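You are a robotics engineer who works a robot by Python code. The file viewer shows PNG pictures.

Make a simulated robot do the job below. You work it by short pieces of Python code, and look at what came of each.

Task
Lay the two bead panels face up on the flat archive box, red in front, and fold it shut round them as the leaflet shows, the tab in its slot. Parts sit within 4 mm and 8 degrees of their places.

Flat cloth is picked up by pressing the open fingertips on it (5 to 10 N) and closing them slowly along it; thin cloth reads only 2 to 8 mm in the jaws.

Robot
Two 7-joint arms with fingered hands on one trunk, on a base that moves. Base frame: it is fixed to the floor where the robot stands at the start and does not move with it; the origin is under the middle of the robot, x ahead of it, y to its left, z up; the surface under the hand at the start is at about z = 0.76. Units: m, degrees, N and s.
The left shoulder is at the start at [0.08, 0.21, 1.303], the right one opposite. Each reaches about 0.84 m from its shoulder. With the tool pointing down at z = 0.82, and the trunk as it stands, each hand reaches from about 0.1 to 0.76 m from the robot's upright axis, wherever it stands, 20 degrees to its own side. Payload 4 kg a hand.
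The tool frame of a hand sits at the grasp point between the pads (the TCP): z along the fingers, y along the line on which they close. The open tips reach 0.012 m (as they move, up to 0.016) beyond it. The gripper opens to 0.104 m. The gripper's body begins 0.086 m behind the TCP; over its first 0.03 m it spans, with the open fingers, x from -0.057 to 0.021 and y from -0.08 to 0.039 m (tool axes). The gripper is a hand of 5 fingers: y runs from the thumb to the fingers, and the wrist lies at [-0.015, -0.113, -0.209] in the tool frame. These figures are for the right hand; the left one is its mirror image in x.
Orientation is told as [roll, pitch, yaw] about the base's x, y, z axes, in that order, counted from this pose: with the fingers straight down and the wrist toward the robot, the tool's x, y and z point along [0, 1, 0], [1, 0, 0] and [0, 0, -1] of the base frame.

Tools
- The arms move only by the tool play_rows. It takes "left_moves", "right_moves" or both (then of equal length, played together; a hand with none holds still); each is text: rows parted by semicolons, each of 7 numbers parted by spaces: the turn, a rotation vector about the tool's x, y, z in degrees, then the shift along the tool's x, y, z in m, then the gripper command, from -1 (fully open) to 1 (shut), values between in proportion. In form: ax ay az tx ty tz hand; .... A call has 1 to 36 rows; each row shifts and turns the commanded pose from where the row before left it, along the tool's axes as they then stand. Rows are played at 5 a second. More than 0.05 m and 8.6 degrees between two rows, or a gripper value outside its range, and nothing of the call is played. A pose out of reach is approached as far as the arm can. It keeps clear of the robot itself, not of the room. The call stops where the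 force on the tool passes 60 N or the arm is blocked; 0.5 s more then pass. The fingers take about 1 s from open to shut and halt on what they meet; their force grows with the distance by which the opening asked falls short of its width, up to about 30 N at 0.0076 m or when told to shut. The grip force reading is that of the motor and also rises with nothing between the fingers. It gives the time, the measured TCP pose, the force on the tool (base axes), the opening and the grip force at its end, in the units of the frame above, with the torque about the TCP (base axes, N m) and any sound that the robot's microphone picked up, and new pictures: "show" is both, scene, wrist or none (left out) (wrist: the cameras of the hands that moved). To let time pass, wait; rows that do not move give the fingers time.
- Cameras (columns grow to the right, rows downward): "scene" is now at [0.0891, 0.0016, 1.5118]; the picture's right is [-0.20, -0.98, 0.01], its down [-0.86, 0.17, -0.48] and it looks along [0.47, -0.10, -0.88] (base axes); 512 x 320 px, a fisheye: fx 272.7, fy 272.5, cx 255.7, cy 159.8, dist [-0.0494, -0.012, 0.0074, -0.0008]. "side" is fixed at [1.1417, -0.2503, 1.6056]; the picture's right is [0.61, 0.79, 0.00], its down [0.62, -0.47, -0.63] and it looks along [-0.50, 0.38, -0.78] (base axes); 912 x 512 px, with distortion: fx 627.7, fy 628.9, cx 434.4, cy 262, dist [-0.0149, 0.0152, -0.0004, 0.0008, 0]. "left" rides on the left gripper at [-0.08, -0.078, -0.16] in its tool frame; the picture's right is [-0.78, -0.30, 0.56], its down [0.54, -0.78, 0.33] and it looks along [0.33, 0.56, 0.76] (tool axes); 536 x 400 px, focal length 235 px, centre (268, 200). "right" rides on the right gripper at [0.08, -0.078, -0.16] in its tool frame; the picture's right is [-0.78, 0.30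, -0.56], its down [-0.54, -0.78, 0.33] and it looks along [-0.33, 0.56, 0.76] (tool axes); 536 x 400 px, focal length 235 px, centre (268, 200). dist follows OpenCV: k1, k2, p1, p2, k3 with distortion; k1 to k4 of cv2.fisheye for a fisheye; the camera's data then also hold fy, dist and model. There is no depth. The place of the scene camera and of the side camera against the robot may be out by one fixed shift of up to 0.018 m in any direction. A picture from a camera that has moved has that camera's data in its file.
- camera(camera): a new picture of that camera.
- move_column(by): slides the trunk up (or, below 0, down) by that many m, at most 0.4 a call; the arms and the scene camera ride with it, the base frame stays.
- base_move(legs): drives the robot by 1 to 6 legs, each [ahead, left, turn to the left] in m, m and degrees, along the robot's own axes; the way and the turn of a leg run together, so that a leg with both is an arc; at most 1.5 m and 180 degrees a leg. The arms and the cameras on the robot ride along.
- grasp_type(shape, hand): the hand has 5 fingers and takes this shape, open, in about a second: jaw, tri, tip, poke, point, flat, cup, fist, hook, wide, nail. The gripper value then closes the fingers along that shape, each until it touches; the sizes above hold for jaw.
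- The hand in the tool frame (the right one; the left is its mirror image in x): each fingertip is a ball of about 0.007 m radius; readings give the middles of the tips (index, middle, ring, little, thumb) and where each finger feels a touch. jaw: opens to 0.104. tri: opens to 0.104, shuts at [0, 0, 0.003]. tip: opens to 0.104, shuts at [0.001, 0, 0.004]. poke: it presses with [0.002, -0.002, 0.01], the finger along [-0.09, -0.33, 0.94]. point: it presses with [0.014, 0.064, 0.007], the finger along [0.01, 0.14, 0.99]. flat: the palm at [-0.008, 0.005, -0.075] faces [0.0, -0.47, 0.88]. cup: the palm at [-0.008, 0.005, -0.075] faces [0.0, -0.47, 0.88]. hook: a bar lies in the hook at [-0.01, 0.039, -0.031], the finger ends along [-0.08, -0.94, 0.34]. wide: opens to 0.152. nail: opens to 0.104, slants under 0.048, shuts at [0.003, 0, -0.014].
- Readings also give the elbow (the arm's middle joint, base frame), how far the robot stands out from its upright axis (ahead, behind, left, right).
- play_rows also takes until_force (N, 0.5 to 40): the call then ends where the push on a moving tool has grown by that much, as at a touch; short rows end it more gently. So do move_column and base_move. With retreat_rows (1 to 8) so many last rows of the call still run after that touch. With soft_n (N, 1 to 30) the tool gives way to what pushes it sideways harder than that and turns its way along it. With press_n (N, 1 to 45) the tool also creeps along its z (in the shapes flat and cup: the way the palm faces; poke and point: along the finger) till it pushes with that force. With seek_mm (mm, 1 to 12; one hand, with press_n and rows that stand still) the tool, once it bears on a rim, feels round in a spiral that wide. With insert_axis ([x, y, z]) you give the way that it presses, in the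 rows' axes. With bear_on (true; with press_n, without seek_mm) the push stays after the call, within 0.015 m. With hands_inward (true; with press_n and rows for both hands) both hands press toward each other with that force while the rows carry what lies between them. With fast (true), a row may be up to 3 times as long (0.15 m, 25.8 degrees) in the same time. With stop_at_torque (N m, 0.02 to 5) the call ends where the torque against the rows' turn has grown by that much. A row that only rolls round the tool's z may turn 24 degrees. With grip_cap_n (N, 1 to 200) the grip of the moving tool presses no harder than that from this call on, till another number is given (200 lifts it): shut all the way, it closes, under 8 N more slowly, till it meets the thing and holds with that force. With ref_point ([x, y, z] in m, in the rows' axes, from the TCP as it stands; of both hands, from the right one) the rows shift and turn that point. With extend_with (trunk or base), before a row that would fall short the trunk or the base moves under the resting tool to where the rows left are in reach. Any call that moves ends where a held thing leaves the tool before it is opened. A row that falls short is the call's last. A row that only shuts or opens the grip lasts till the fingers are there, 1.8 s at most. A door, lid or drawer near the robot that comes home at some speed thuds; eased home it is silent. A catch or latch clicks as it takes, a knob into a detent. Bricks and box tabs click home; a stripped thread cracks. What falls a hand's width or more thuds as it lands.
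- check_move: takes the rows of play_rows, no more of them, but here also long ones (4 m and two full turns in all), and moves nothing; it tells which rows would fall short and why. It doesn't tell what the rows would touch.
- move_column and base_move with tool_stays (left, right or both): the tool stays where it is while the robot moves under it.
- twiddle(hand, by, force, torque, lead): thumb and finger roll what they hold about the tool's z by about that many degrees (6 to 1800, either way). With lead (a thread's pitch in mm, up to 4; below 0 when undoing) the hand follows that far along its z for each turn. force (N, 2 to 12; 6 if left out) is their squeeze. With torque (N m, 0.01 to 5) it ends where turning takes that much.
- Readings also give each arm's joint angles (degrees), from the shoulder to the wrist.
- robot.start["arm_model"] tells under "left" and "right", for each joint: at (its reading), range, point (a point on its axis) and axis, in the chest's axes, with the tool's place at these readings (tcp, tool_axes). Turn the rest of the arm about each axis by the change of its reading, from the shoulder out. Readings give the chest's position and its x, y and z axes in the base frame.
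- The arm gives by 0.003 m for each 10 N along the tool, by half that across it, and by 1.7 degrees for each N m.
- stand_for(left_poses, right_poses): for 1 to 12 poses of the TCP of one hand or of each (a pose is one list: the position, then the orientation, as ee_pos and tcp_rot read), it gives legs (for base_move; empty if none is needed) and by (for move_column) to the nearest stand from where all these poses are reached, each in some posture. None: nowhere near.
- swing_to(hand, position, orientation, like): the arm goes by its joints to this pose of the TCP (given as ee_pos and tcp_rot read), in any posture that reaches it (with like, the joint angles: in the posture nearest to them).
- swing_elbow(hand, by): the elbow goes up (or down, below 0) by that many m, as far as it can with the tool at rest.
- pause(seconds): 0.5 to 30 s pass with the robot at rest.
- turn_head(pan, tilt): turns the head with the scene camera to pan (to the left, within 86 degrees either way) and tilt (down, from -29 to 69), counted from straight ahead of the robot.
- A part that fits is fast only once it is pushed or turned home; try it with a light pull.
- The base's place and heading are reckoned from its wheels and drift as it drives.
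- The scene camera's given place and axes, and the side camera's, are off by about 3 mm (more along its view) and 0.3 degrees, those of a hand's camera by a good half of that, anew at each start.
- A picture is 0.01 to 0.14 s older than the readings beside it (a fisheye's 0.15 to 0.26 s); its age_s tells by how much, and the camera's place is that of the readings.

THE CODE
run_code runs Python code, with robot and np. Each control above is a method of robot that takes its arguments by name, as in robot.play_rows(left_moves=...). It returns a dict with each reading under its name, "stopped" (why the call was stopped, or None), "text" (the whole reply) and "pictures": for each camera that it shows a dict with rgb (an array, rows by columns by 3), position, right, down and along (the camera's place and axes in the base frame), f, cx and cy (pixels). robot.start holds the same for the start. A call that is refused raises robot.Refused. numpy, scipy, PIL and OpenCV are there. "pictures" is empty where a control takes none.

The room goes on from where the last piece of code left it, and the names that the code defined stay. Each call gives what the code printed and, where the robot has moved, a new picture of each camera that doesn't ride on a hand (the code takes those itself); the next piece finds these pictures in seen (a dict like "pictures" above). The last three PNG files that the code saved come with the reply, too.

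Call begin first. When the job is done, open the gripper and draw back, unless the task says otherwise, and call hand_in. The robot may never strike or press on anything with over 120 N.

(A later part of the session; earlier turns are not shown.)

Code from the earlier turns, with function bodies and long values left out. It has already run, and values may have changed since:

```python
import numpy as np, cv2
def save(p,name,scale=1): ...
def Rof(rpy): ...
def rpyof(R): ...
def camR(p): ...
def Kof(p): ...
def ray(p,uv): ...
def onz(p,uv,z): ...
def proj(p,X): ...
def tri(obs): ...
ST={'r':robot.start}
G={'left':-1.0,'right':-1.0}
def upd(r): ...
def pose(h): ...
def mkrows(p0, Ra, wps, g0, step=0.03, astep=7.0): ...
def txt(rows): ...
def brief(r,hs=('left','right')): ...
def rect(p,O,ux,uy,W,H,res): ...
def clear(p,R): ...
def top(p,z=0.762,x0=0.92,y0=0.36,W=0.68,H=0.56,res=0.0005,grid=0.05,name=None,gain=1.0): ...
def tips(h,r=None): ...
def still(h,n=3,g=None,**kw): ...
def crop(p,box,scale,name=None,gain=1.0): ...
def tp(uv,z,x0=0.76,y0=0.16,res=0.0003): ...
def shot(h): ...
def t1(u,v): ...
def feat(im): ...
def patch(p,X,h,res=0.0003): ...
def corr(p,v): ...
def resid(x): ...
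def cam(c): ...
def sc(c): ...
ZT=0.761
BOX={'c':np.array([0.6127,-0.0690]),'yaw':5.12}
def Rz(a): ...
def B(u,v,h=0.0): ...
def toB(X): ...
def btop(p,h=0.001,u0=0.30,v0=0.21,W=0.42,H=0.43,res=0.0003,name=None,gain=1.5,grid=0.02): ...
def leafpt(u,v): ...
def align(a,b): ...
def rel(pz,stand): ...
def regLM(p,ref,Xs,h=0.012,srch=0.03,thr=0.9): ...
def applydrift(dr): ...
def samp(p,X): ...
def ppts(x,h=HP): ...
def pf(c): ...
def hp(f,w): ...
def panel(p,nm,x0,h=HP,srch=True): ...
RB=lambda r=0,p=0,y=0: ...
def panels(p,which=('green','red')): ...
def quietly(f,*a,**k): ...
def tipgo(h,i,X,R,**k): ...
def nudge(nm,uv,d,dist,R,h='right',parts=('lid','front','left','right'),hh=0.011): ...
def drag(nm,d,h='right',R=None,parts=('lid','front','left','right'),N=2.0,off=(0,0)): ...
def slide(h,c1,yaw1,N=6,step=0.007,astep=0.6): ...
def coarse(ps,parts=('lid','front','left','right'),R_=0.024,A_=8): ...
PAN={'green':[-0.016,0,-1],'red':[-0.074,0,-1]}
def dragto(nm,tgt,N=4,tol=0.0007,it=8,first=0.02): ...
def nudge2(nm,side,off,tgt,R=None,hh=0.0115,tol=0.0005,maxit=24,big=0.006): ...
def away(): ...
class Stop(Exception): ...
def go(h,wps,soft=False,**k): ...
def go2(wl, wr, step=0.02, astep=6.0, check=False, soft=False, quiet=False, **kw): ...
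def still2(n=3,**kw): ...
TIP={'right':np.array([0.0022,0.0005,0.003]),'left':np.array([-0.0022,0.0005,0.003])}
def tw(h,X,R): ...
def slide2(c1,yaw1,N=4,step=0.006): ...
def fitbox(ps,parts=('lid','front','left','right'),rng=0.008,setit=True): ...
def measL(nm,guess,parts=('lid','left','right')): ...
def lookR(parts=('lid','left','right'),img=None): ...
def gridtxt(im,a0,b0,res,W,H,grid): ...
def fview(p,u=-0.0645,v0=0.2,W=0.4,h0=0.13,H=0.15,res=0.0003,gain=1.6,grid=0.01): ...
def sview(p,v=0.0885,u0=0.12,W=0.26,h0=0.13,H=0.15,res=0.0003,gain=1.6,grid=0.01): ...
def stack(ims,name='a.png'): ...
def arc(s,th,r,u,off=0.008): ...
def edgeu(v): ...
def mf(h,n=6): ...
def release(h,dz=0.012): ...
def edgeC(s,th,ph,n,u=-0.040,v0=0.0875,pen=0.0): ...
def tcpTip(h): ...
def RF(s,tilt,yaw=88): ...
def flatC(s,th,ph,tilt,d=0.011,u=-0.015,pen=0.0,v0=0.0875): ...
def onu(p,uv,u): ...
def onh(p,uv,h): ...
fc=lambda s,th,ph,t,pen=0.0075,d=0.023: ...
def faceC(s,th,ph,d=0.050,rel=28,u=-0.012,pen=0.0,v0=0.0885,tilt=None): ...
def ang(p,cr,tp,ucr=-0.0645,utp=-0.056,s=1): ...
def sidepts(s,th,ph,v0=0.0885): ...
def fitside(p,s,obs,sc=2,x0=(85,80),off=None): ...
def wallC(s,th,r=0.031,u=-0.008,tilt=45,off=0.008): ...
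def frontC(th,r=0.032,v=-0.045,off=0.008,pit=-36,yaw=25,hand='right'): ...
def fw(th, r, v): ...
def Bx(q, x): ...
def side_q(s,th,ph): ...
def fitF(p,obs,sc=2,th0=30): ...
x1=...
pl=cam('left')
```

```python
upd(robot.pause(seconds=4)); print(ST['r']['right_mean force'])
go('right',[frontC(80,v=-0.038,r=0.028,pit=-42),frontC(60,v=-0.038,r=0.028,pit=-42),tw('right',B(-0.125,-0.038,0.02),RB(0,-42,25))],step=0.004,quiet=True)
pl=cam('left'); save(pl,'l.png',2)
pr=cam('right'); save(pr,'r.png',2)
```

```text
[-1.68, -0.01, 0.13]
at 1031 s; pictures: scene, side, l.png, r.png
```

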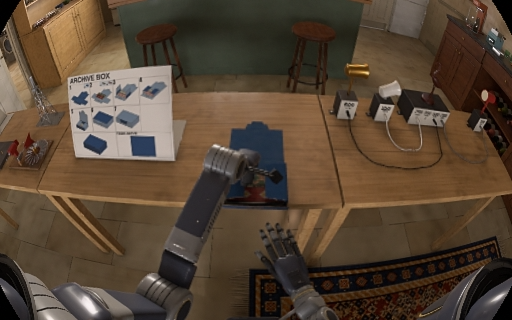

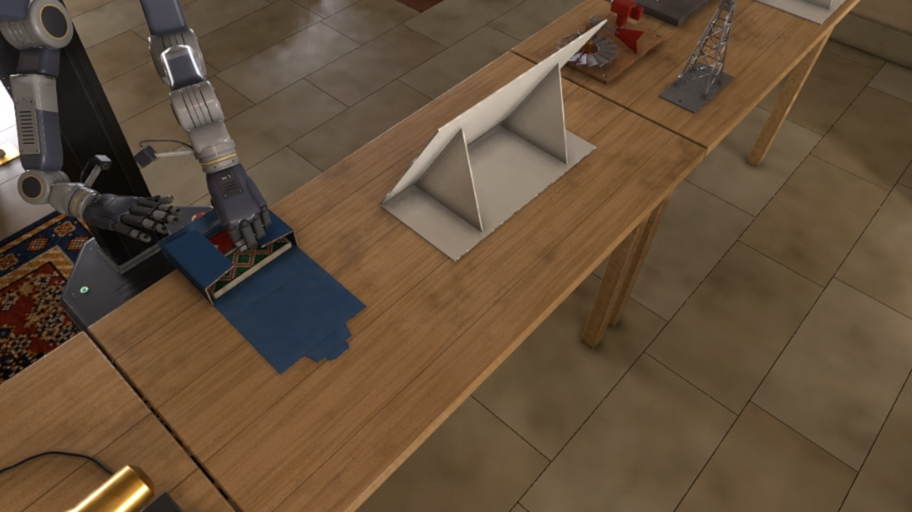

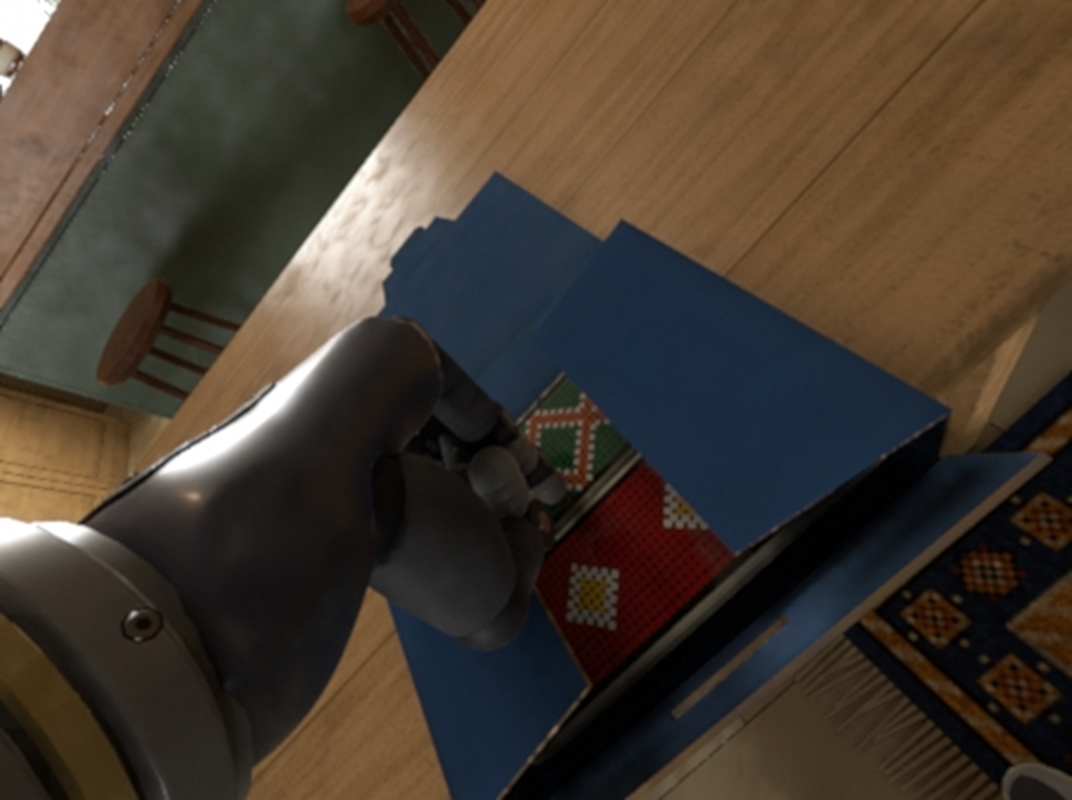

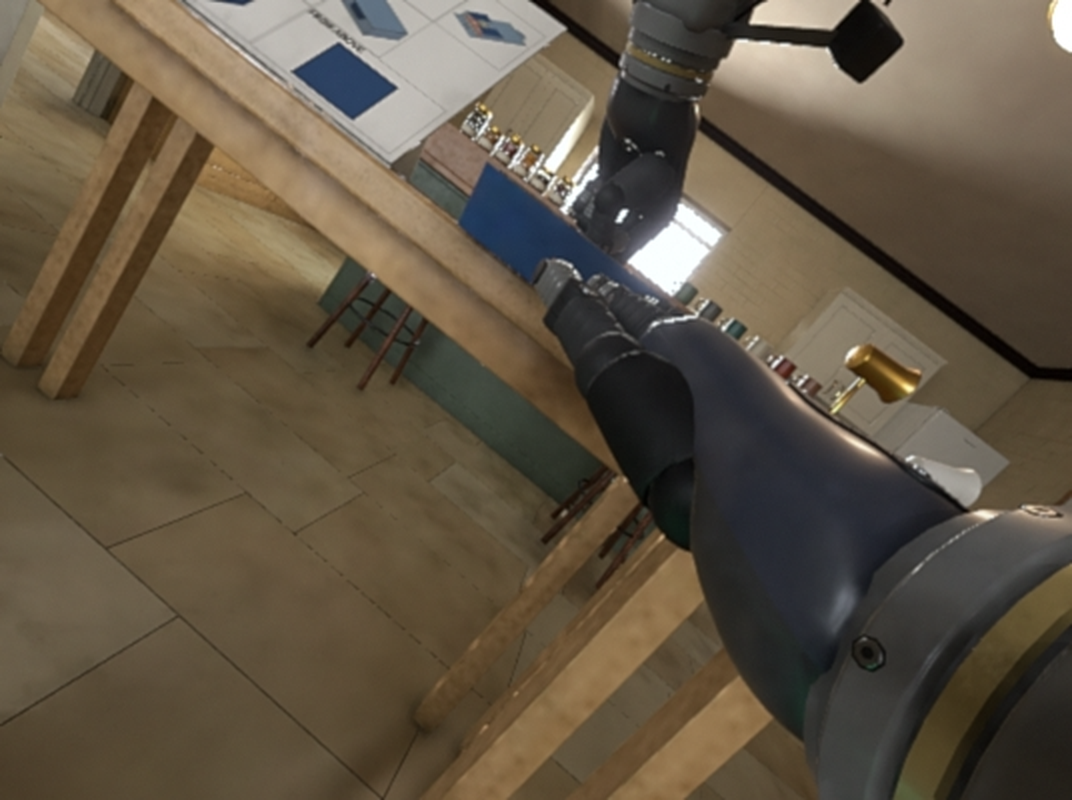

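```python
go('right',[(B(-0.22,-0.12,0.0),RB(0,-42,15)),(B(-0.21,-0.20,0.15),RB(0,-40,8))],quiet=True)
Xt=B(-0.19,-0.19,0.16); Rt=RB(0,-10,10)
r=upd(robot.swing_to(hand='right',position=list(Xt),orientation=list(rpyof(Rt)),like=[0,20,0,110,0,-85,0]))
print(r['right_joint angles'],r['right_elbow'],r['stopped'],pose('right')[0],Xt)
upd(robot.grasp_type(shape='nail',hand='right'))
release('left')
go('left',[tw('left',B(0.012,0.011,0.075),RB(0,0,-15)),tw('left',B(0.03,0.045,0.08),RB(0,0,-15))],step=0.008,quiet=True)
pl=cam('left'); save(pl,'l.png',2)
btop(pl,h=0.0135,u0=0.1,v0=0.11,W=0.22,H=0.2,res=0.0002,name='a.png',grid=0.01)
print(PAN)
```

```text
[7.6, -13.8, 1.9, 141.2, 13.8, -81.9, -12.8] [-0.1431, -0.4136, 0.9] None [ 0.2113 -0.3267  0.9214] [ 0.2121 -0.327   0.921 ]
{'green': [np.float64(0.0329), np.float64(0.0018), np.float64(0.4)], 'red': [np.float64(-0.026), np.float64(0.0018), np.float64(0.5)]}
at 1045 s; pictures: scene, side, l.png, a.png
```

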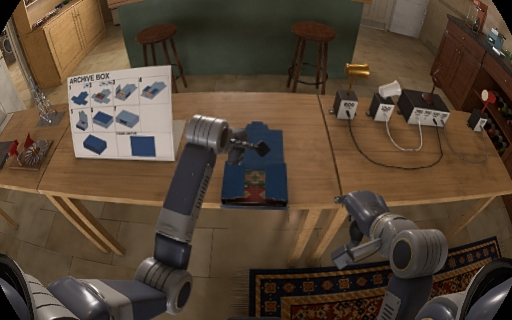

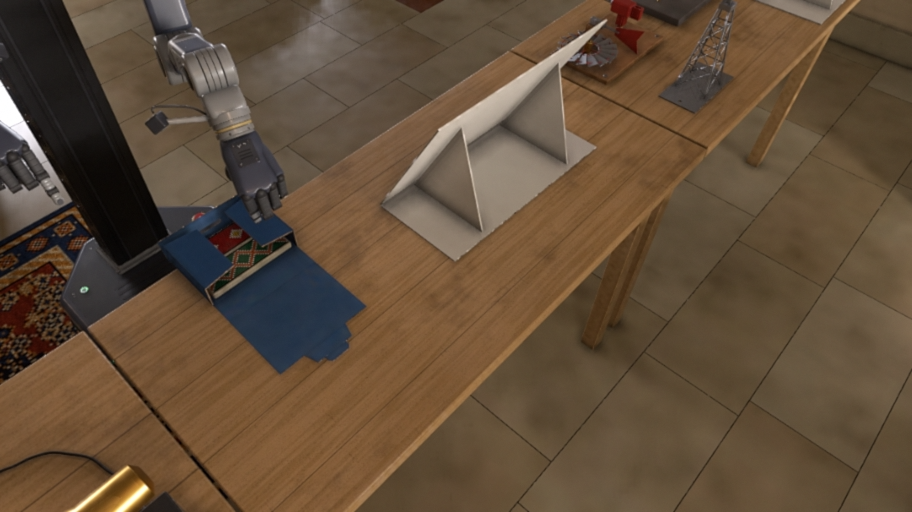

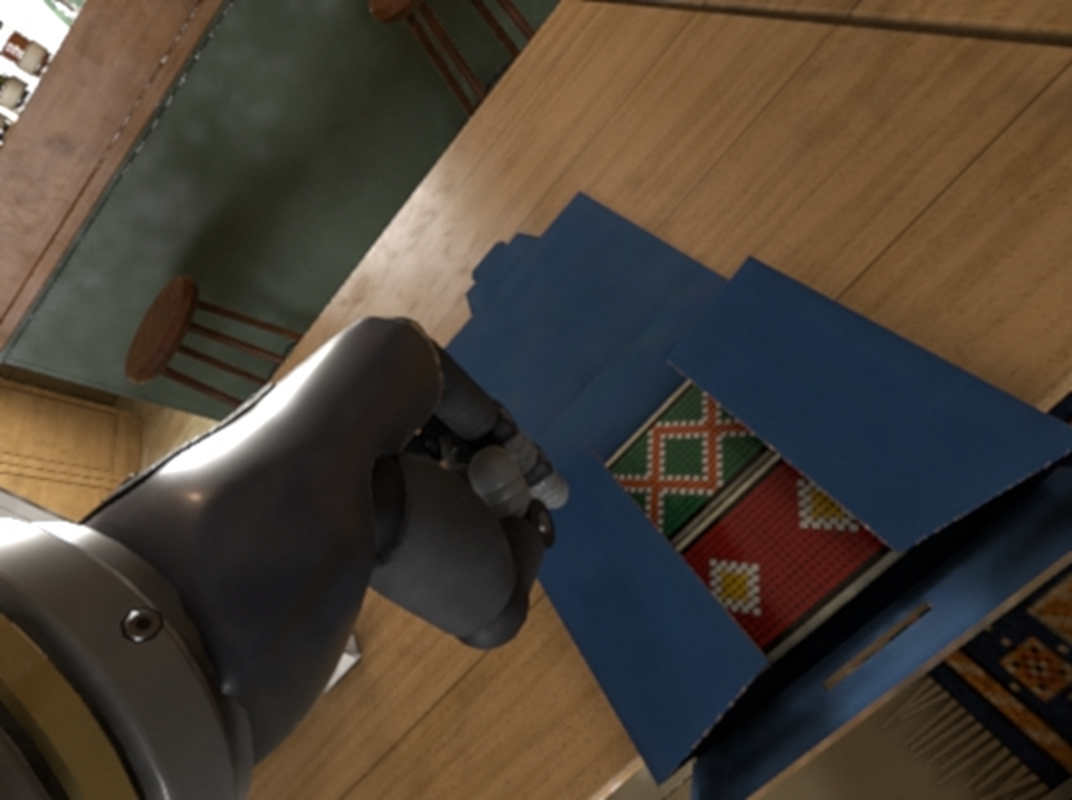

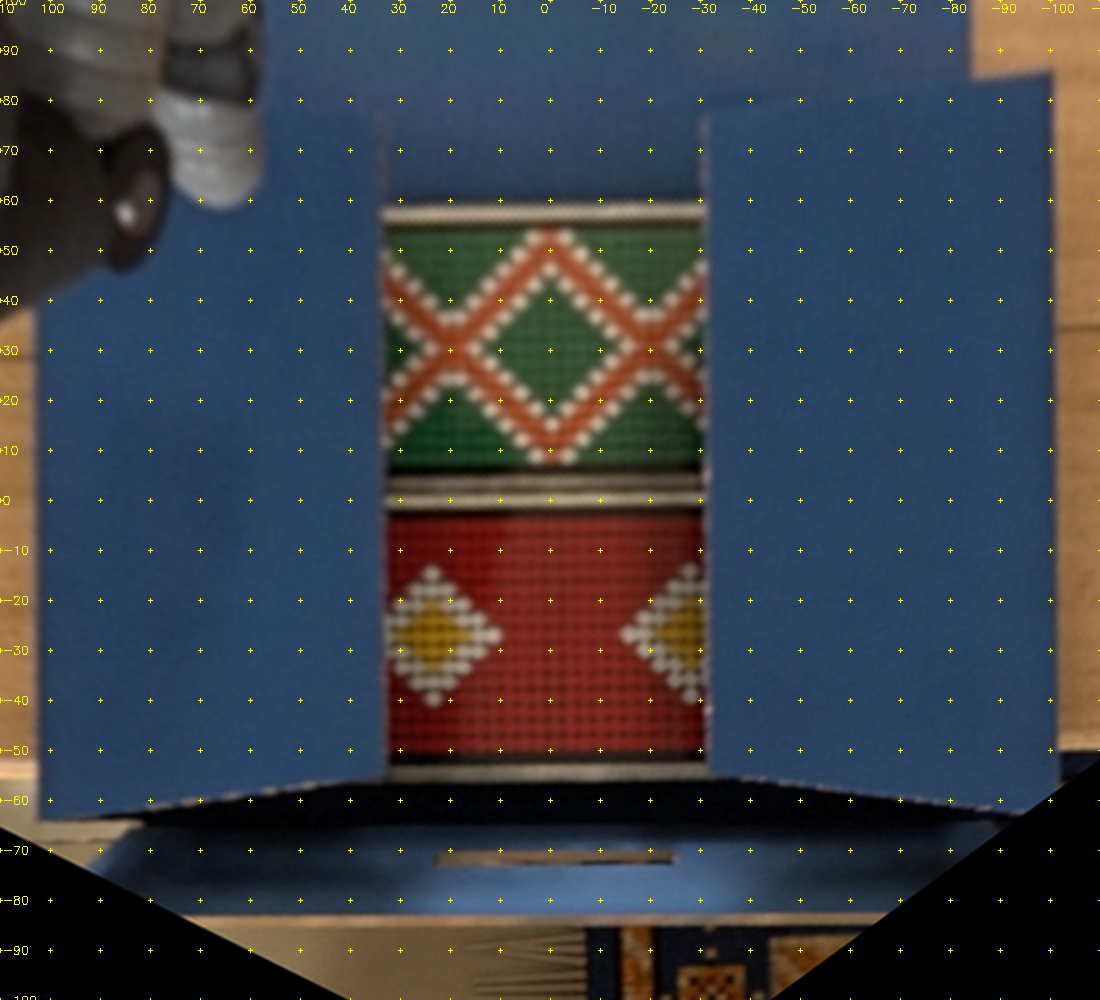

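```python
upd(robot.grasp_type(shape='flat',hand='right'))
go('left',[tw('left',B(0.035,0.065,0.08),RB(0,0,-15))],step=0.008,quiet=True)
pl0=cam('left')
def rect(p,h,u0,u1,v0,v1,res=0.0002):
    us=np.arange(u0,u1-1e-9,-res); vs=np.arange(v0,v1-1e-9,-res)
    U,V=np.meshgrid(us,vs,indexing='ij'); y=np.radians(BOX['yaw'])
    P=np.stack([BOX['c'][0]+U*np.cos(y)-V*np.sin(y),BOX['c'][1]+U*np.sin(y)+V*np.cos(y),np.full(U.shape,ZT+h)],-1).reshape(-1,3)
    uv=np.array(proj(p,P)).reshape(U.shape+(2,)).astype(np.float32)
    import cv2
    return cv2.remap(np.ascontiguousarray(p['rgb']),uv[...,0],uv[...,1],cv2.INTER_CUBIC).astype(float),us,vs
def edges1(prof,xs,n=8):
    g=np.abs(np.gradient(prof,axis=0)).sum(1); from scipy.signal import find_peaks
    i,_=find_peaks(g,distance=5); i=sorted(i,key=lambda k:-g[k])[:n]
    return [(round(xs[k]*1000,1),round(g[k],1)) for k in sorted(i)]
def pan_u(p):
    im,us,vs=rect(p,0.0135,0.07,-0.064,0.008,-0.008); print(' panel edges',edges1(im.mean(1),us,12))
    for v in (0.07,0.04,-0.04,-0.07):
        im,us,vs=rect(p,0.0438,-0.045,-0.07,v+0.003,v-0.003); e=edges1(im.mean(1),us,2)
        print(' flap front edge v',v,e,'nominal',round(-56-8.5*(abs(v)-0.028)/0.0605,1))
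pan_u(pl0)
RD=RF(-1,50,90)
wr=[tw('right',B(-0.06,-0.14,0.13),RB(0,0,55)),tw('right',B(-0.022,-0.04,0.09),RD),tw('right',B(-0.022,0.008,0.05),RD),tw('right',B(-0.022,0.008,0.026),RD)]
go('right',wr,check=True)
```

```text
panel edges [(np.float64(58.4), np.float64(22.0)), (np.float64(55.6), np.float64(24.8)), (np.float64(53.4), np.float64(16.4)), (np.float64(21.8), np.float64(9.6)), (np.float64(18.4), np.float64(10.3)), (np.float64(6.6), np.float64(18.0)), (np.float64(4.0), np.float64(22.0)), (np.float64(2.0), np.float64(14.3)), (np.float64(0.2), np.float64(24.6)), (np.float64(-2.0), np.float64(30.9)), (np.float64(-54.0), np.float64(32.6)), (np.float64(-57.4), np.float64(32.9))]
 flap front edge v 0.07 [(np.float64(-63.8), np.float64(28.3)), (np.float64(-65.6), np.float64(9.9))] nominal -61.9
 flap front edge v 0.04 [(np.float64(-58.4), np.float64(5.1)), (np.float64(-59.6), np.float64(26.6))] nominal -57.7
 flap front edge v -0.04 [(np.float64(-58.8), np.float64(25.3)), (np.float64(-68.6), np.float64(8.5))] nominal -57.7
 flap front edge v -0.07 [(np.float64(-54.6), np.float64(6.3)), (np.float64(-56.6), np.float64(6.5))] nominal -61.9
every row is in reach
right fingertips at the last pose, as now bent (base frame): [[0.327, -0.121, 0.794], [0.346, -0.106, 0.789], [0.37, -0.109, 0.795], [0.394, -0.122, 0.815], [0.301, -0.15, 0.832]]
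at 1049 s; pictures: scene, side
```

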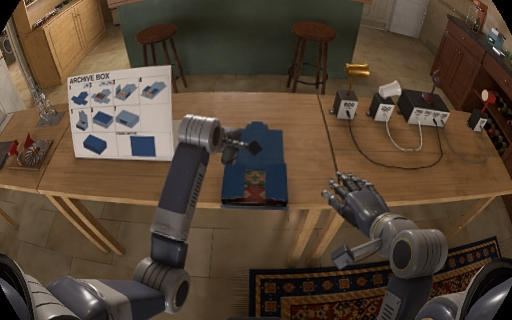

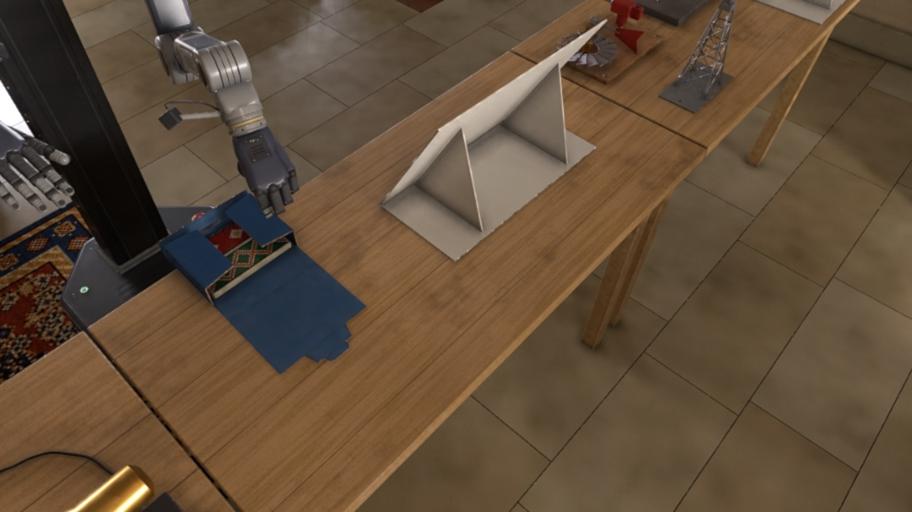

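```python
go('right',wr[:3],quiet=True,step=0.015)
go('right',[wr[3]],quiet=True,step=0.004,until_force=2)
r=go('right',[tw('right',B(-0.022,0.008,0.016),RD)],quiet=True,step=0.001,until_force=1.6)
print(r['stopped'],mf('right',4),[np.round(toB(t),4) for t in tips('right')[:3]], ST['r'].get('right_touch'))
pl=cam('left'); save(pl,'l.png',2)
```

```text
stopped in row 11 (right hand): the force on the tool changed by as much as was asked; the commanded pose now lies on the row's line, as far along as the tool got ['right_mean force: [0.15, 0.43, 0.44]'] [array([-0.0438, -0.0026,  0.0251]), array([-0.022 ,  0.0097,  0.0195]), array([0.0013, 0.0034, 0.0266])] [None, [-0.0103, 0.1078, -0.0144], None, None, None]
at 1059 s; pictures: scene, side, l.png
```

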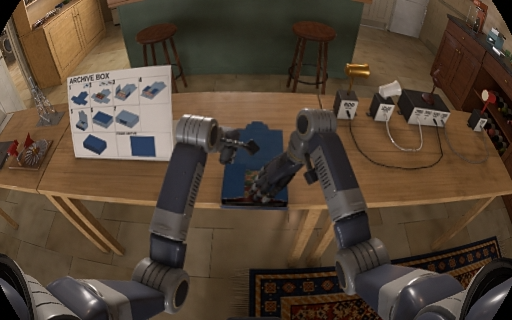

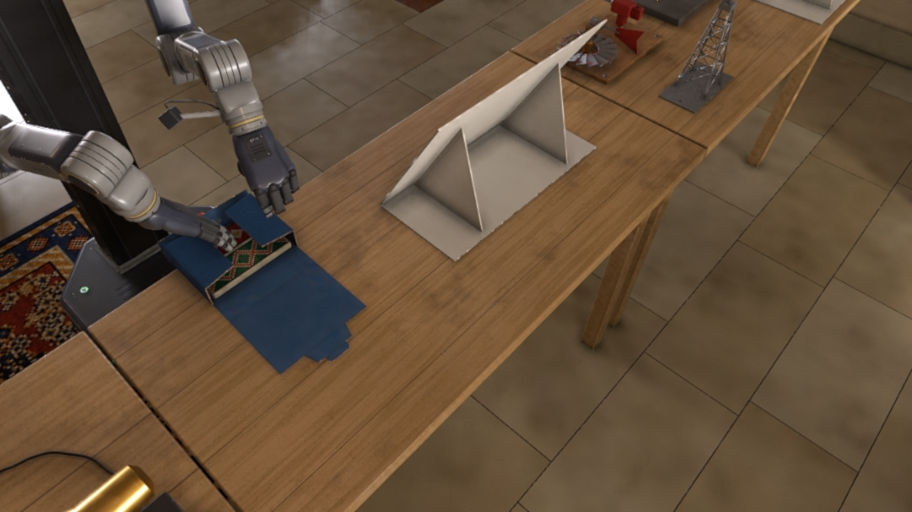

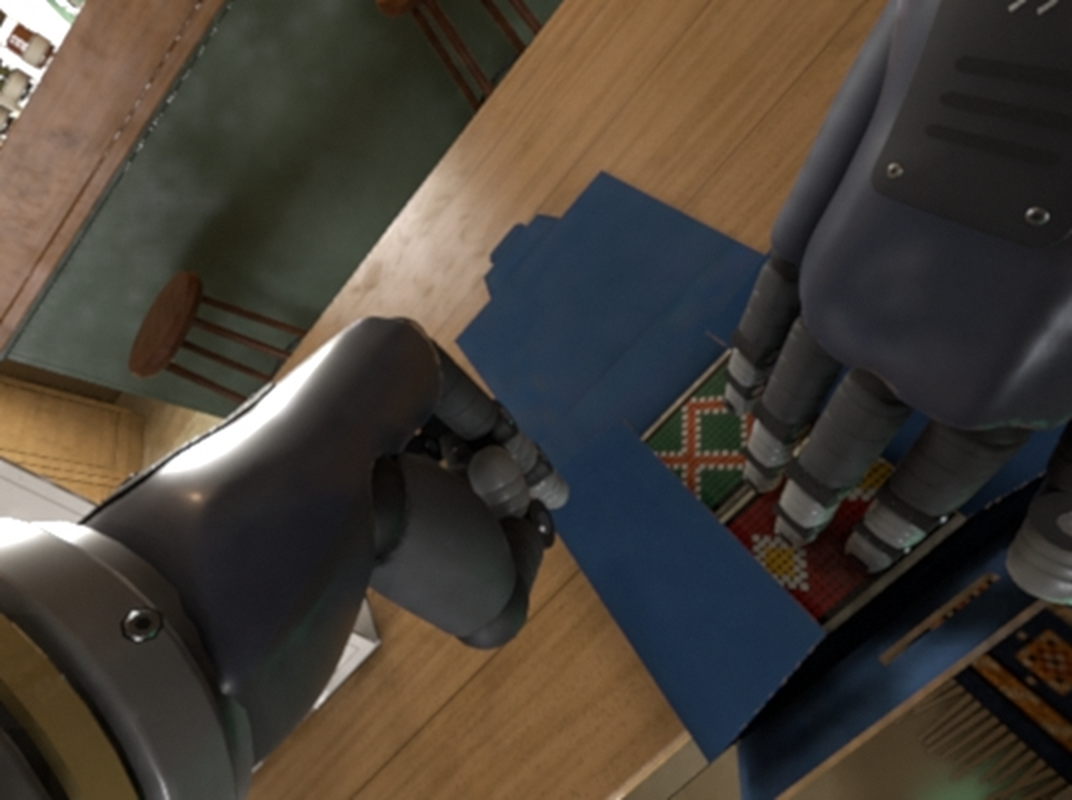

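```python
def redpos(p):
    im,us,vs=rect(p,0.0135,-0.012,-0.042,0.033,0.012)
    w=np.clip(np.minimum(im[...,0],im[...,1]*1.35)-im[...,2]*1.6-25,0,None)
    cu=(w.sum(1)*us).sum()/w.sum(); cv=(w.sum(0)*vs).sum()/w.sum()
    im,us2,_=rect(p,0.0135,-0.05,-0.063,0.022,0.012); e=edges1(im.mean(1),us2,2)
    im,us3,_=rect(p,0.0438,-0.05,-0.07,0.074,0.05); f=edges1(im.mean(1),us3,1)
    im,us4,_=rect(p,0.0135,0.066,0.05,0.022,0.008); g=edges1(im.mean(1),us4,3)
    print('diamond %.1f %.1f'%(cu*1000,cv*1000),'red front',[float(a[0]) for a in e],'flap',float(f[0][0]),'green rear',[float(a[0]) for a in g])
redpos(pl0); redpos(pl)
X,R=pose('right'); dB=lambda u,v,h: B(u,v,h)-B(0,0,0)
go('right',[(X+dB(0,0,-0.0018),R)],quiet=True,step=0.0006); print(mf('right',3))
redpos(cam('left'))
X,R=pose('right')
go('right',[(X+dB(-0.0022,0,-0.0003),R)],quiet=True,step=0.0004); print(mf('right',3),np.round(toB(tips('right')[1]),4))
redpos(cam('left'))
```

```text
diamond -28.2 23.0 red front [-54.2, -57.4] flap -63.6 green rear [58.2, 55.4, 53.0]
diamond -27.5 23.6 red front [-53.4, -56.4] flap -62.0 green rear [58.0, 55.4, 53.0]
['right_mean force: [-0.08, -0.12, 2.79]']
diamond -27.4 23.8 red front [-53.2, -56.2] flap -62.0 green rear [58.2, 55.4, 53.2]
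['right_mean force: [0.65, 0.73, 2.61]'] [-0.0257  0.0137  0.0225]
diamond -27.5 24.2 red front [-53.4, -56.2] flap -61.4 green rear [58.0, 55.2, 53.0]
at 1063 s; pictures: scene, side
```

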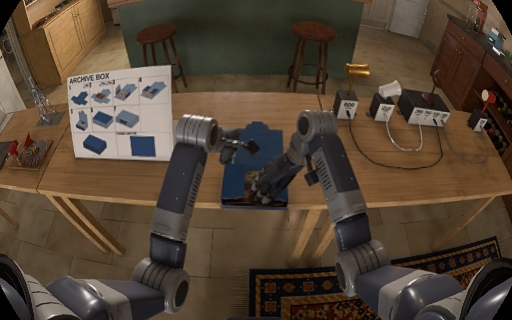

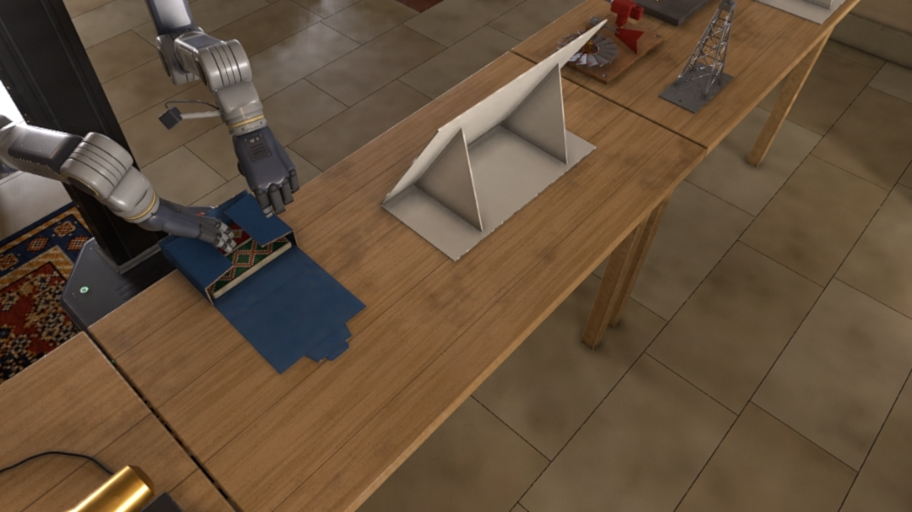

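```python
def redu(p):
    im,us2,_=rect(p,0.0135,-0.05,-0.066,0.026,0.016); pr_=im.mean(1).sum(1); w=np.clip(pr_-0.6*pr_.max(),0,None)
    a=(w*us2).sum()/w.sum()
    im,us4,_=rect(p,0.0135,0.062,0.0535,0.022,0.008); pr_=im.mean(1).sum(1); w=np.clip(pr_-0.8*pr_.max(),0,None)
    return a*1000,(w*us4).sum()/w.sum()*1000
u0_=redu(cam('left')); print(u0_)
X,R=pose('right')
for k in range(1,5):
    go('right',[(X+dB(-0.0015*k,0,0),R)],quiet=True,step=0.0004)
    m=mf('right',3); p=cam('left'); u_=redu(p); print(k,m,np.round(toB(tips('right')[1]),4),np.round(u_,2)); redpos(p)
    if u_[0]<u0_[0]-1.6: break
save(p,'l.png',2)
```

```text
(np.float64(-54.696619326185285), np.float64(56.651068556108804))
1 ['right_mean force: [-0.18, 1.27, 2.43]'] [-0.0256  0.0099  0.0185] [-54.7   56.55]
diamond -27.6 22.8 red front [-53.4, -56.4] flap -62.6 green rear [57.8, 55.2, 52.8]
2 ['right_mean force: [-0.36, 1.48, 4.99]'] [-0.0259  0.0081  0.0191] [-54.85  56.48]
diamond -27.8 22.8 red front [-53.4, -56.6] flap -62.6 green rear [57.8, 55.2, 52.8]
3 ['right_mean force: [1.81, 0.96, 6.34]'] [-0.0269  0.0094  0.0187] [-55.16  56.39]
diamond -28.1 22.9 red front [-53.8, -56.8] flap -62.8 green rear [57.6, 55.0, 52.8]
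4 ['right_mean force: [2.51, 0.8, 7.57]'] [-0.0294  0.0102  0.0185] [-55.41  56.26]
diamond -28.4 22.9 red front [-54.0, -57.0] flap -63.0 green rear [57.6, 55.0, 52.6]
at 1073 s; pictures: scene, side, l.png
```

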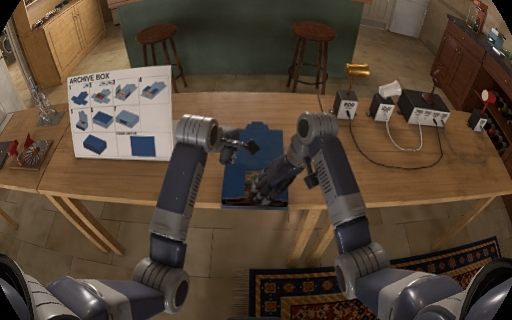

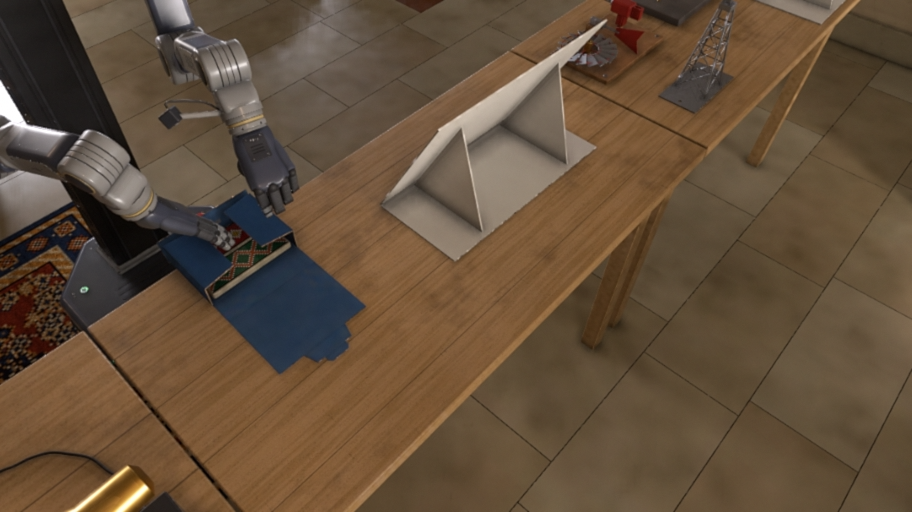

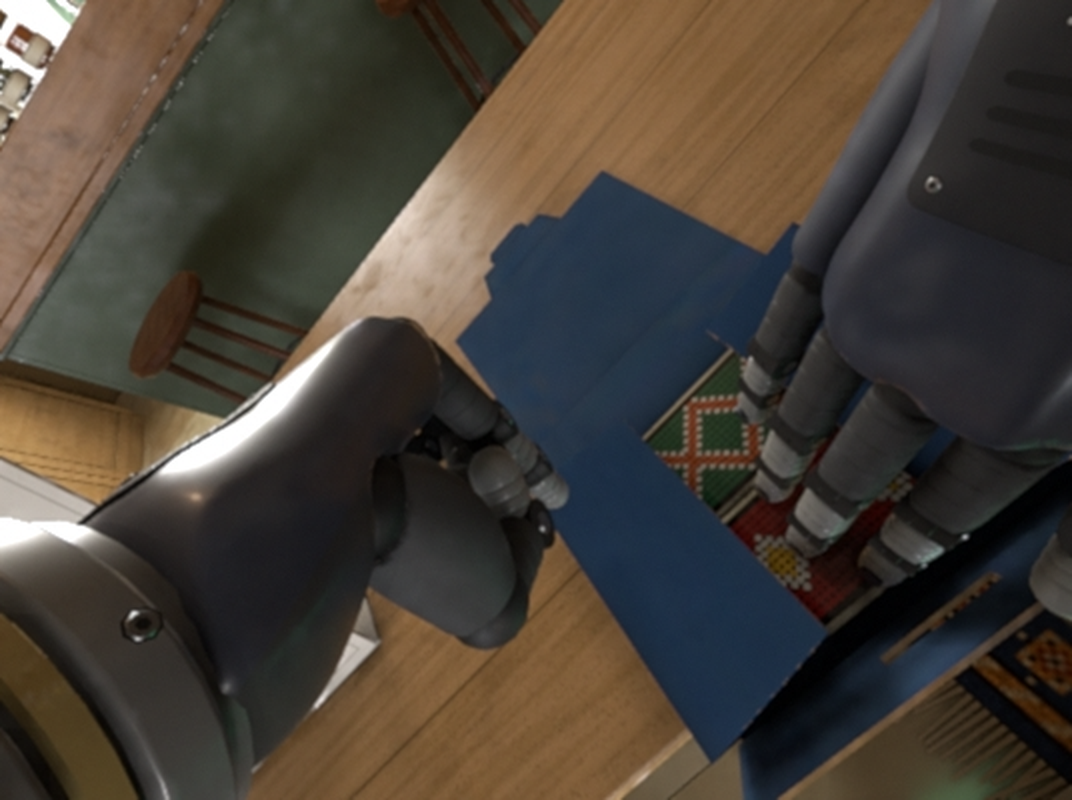

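```python
def rel(h,d,n=3,hold=2,**kw):
    X,R=pose(h); t=R.T@np.array(d)/n
    rows=['0 0 0 %.6f %.6f %.6f %g'%(t[0],t[1],t[2],G[h])]*n+['0 0 0 0 0 0 %g'%G[h]]*hold
    return upd(robot.play_rows(**{h+'_moves':';'.join(rows)},**kw))
def F(h):
    r=ST['r']; return np.array(r.get(h+'_mean force',r[h+'_wrist_force']))
r=rel('right',dB(0,0,0.0015),3,4); print(F('right'),r['right_touch']); redpos(cam('left'))
for k in range(4):
    if F('right')[2]>4.2: r=rel('right',dB(0,0,0.0007),2,4)
print(F('right'),r['right_touch']); p=cam('left'); redpos(p); a0=redu(p); print(np.round(a0,2))
for k in range(4):
    r=rel('right',dB(-0.0012,0,0),4,4); p=cam('left'); a=redu(p); print(k,F('right'),np.round(a,2),'gap',round(a[1]-a[0],2),r['right_touch'][:3])
    if a[1]-a[0]>111.35+2.0 or a[1]<a0[1]-1.5: break
```

```text
[2.35 2.21 6.89] [None, [-0.0091, 0.1072, -0.0157], None, None, None]
diamond -30.4 21.7 red front [-56.2, -59.0] flap -65.0 green rear [55.6, 52.8, 50.4]
[ 0.92 -0.06  5.29] [None, [-0.0106, 0.1089, -0.0142], None, None, None]
diamond -30.4 21.9 red front [-56.2, -59.2] flap -65.0 green rear [55.4, 52.8, 50.4]
[-57.61  54.2 ]
0 [1.41 0.09 5.37] [-57.79  54.15] gap 111.94 [None, [-0.0112, 0.1077, -0.0151], None]
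1 [1.7  0.19 5.1 ] [-57.87  54.12] gap 111.98 [None, [-0.0107, 0.1081, -0.0154], None]
2 [2.52 0.8  4.68] [-58.24  54.  ] gap 112.24 [None, [-0.0119, 0.1091, -0.0152], None]
3 [2.63 0.68 5.34] [-59.98  53.66] gap 113.64 [None, [-0.01, 0.1081, -0.0155], None]
at 1087 s; pictures: scene, side
```

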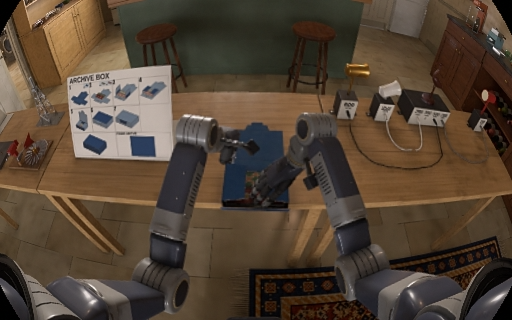

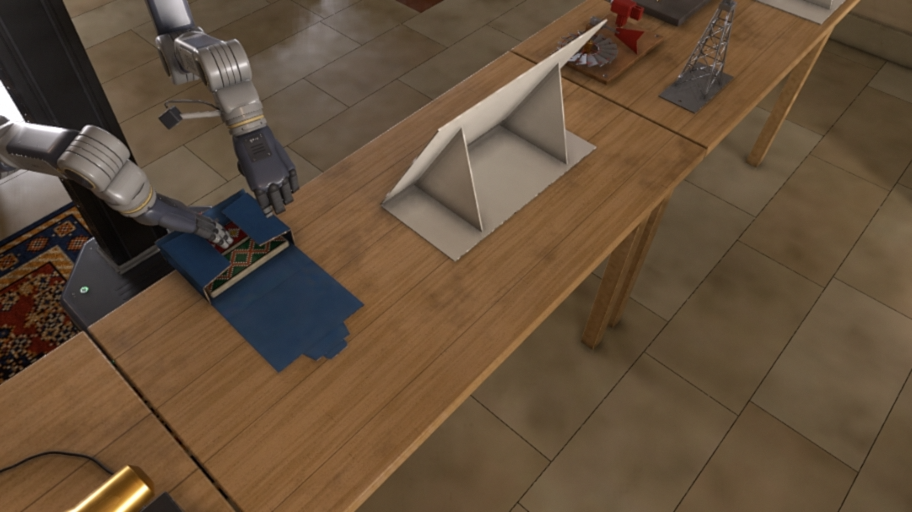

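```python
r=rel('right',dB(0.004,0,0.0005),5,3); print(F('right'))
r=rel('right',dB(0.002,0,0.008),5,2); print(F('right'))
go('right',[tw('right',B(-0.025,0.0,0.06),RD),tw('right',B(-0.022,-0.05,0.10),RD),tw('right',B(-0.06,-0.14,0.13),RB(0,0,55))],quiet=True,step=0.012)
go('left',[tw('left',B(0.03,0.05,0.085),RB(0,0,-15))],step=0.008,quiet=True)
pl=cam('left'); pan_u(pl)
btop(pl,h=0.0135,u0=0.1,v0=0.11,W=0.22,H=0.2,res=0.0002,name='a.png',grid=0.01)
save(pl,'l.png',2)
```

```text
[ 0.24 -0.74  5.05]
[0.24 0.08 0.19]
 panel edges [(np.float64(53.6), np.float64(23.8)), (np.float64(51.0), np.float64(28.1)), (np.float64(48.6), np.float64(18.5)), (np.float64(14.0), np.float64(10.7)), (np.float64(6.2), np.float64(9.6)), (np.float64(2.4), np.float64(18.8)), (np.float64(-0.2), np.float64(23.1)), (np.float64(-2.6), np.float64(16.2)), (np.float64(-4.4), np.float64(27.5)), (np.float64(-6.8), np.float64(30.8)), (np.float64(-58.2), np.float64(31.2)), (np.float64(-61.4), np.float64(33.6))]
 flap front edge v 0.07 [(np.float64(-67.8), np.float64(20.7)), (np.float64(-68.8), np.float64(25.2))] nominal -61.9
 flap front edge v 0.04 [(np.float64(-62.6), np.float64(3.8)), (np.float64(-63.8), np.float64(26.3))] nominal -57.7
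 flap front edge v -0.04 [(np.float64(-60.8), np.float64(5.1)), (np.float64(-62.0), np.float64(28.0))] nominal -57.7
 flap front edge v -0.07 [(np.float64(-64.4), np.float64(5.1)), (np.float64(-65.6), np.float64(28.4))] nominal -61.9
Traceback (most recent call last):
  File "code132", line 6, in <module>
    btop(pl,h=0.0135,u0=0.1,v0=0.11,W=0.22,H=0.2,res=0.0002,name='a.png',grid=0.01)
    ~~~~^^^^^^^^^^^^^^^^^^^^^^^^^^^^^^^^^^^^^^^^^^^^^^^^^^^^^^^^^^^^^^^^^^^^^^^^^^^
  File "code15", line 10, in btop
    Rb=Rz(BOX['yaw']); im=rect(p,B(u0,v0,h),-Rb[:,1],-Rb[:,0],W,H,res)
                          ~~~~^^^^^^^^^^^^^^^^^^^^^^^^^^^^^^^^^^^^^^^^
  File "code127", line 5, in rect
    us=np.arange(u0,u1-1e-9,-res); vs=np.arange(v0,v1-1e-9,-res)
ValueError: The truth value of an array with more than one element is ambiguous. Use a.any() or a.all()
at 1096 s; pictures: scene, side
```

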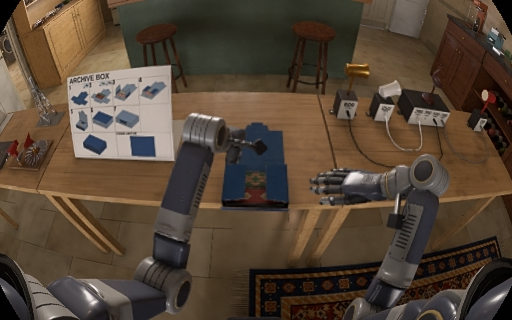

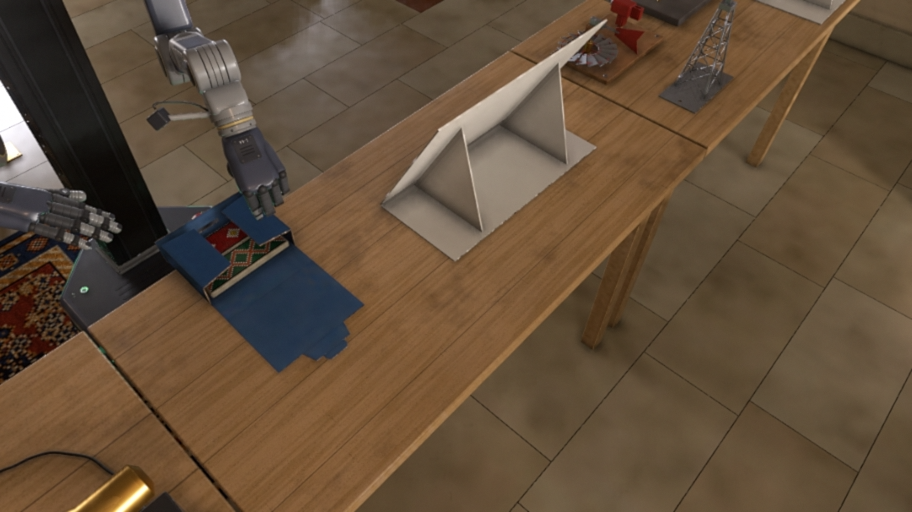

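```python
import cv2
rect2=rect
def rect(p,o,ex,ey,W,H,res):
    xs=np.arange(0,W,res); ys=np.arange(0,H,res)
    P=np.array(o)[None,None,:]+xs[None,:,None]*np.array(ex)[None,None,:]+ys[:,None,None]*np.array(ey)[None,None,:]
    uv=np.array(proj(p,P.reshape(-1,3))).reshape(P.shape[:2]+(2,)).astype(np.float32)
    return cv2.remap(np.ascontiguousarray(p['rgb']),uv[...,0],uv[...,1],cv2.INTER_CUBIC)
def pan_u(p):
    im,us,vs=rect2(p,0.0135,0.07,-0.07,0.008,-0.008); print(' panel edges',[float(a[0]) for a in edges1(im.mean(1),us,12)])
    for v in (0.07,0.04,-0.04,-0.07):
        im,us,vs=rect2(p,0.0438,-0.045,-0.075,v+0.003,v-0.003); e=edges1(im.mean(1),us,1)
        print(' flap front edge v',v,float(e[0][0]),'nominal',round(-56-8.5*(abs(v)-0.028)/0.0605,1))
btop(pl,h=0.0135,u0=0.1,v0=0.11,W=0.22,H=0.2,res=0.0002,name='a.png',grid=0.01)
save(pl,'l.png',2); print(toB(np.array(pl['position'])))
```

```text
[-0.0644 -0.0075  0.2459]
at 1096 s; pictures: a.png, l.png
```

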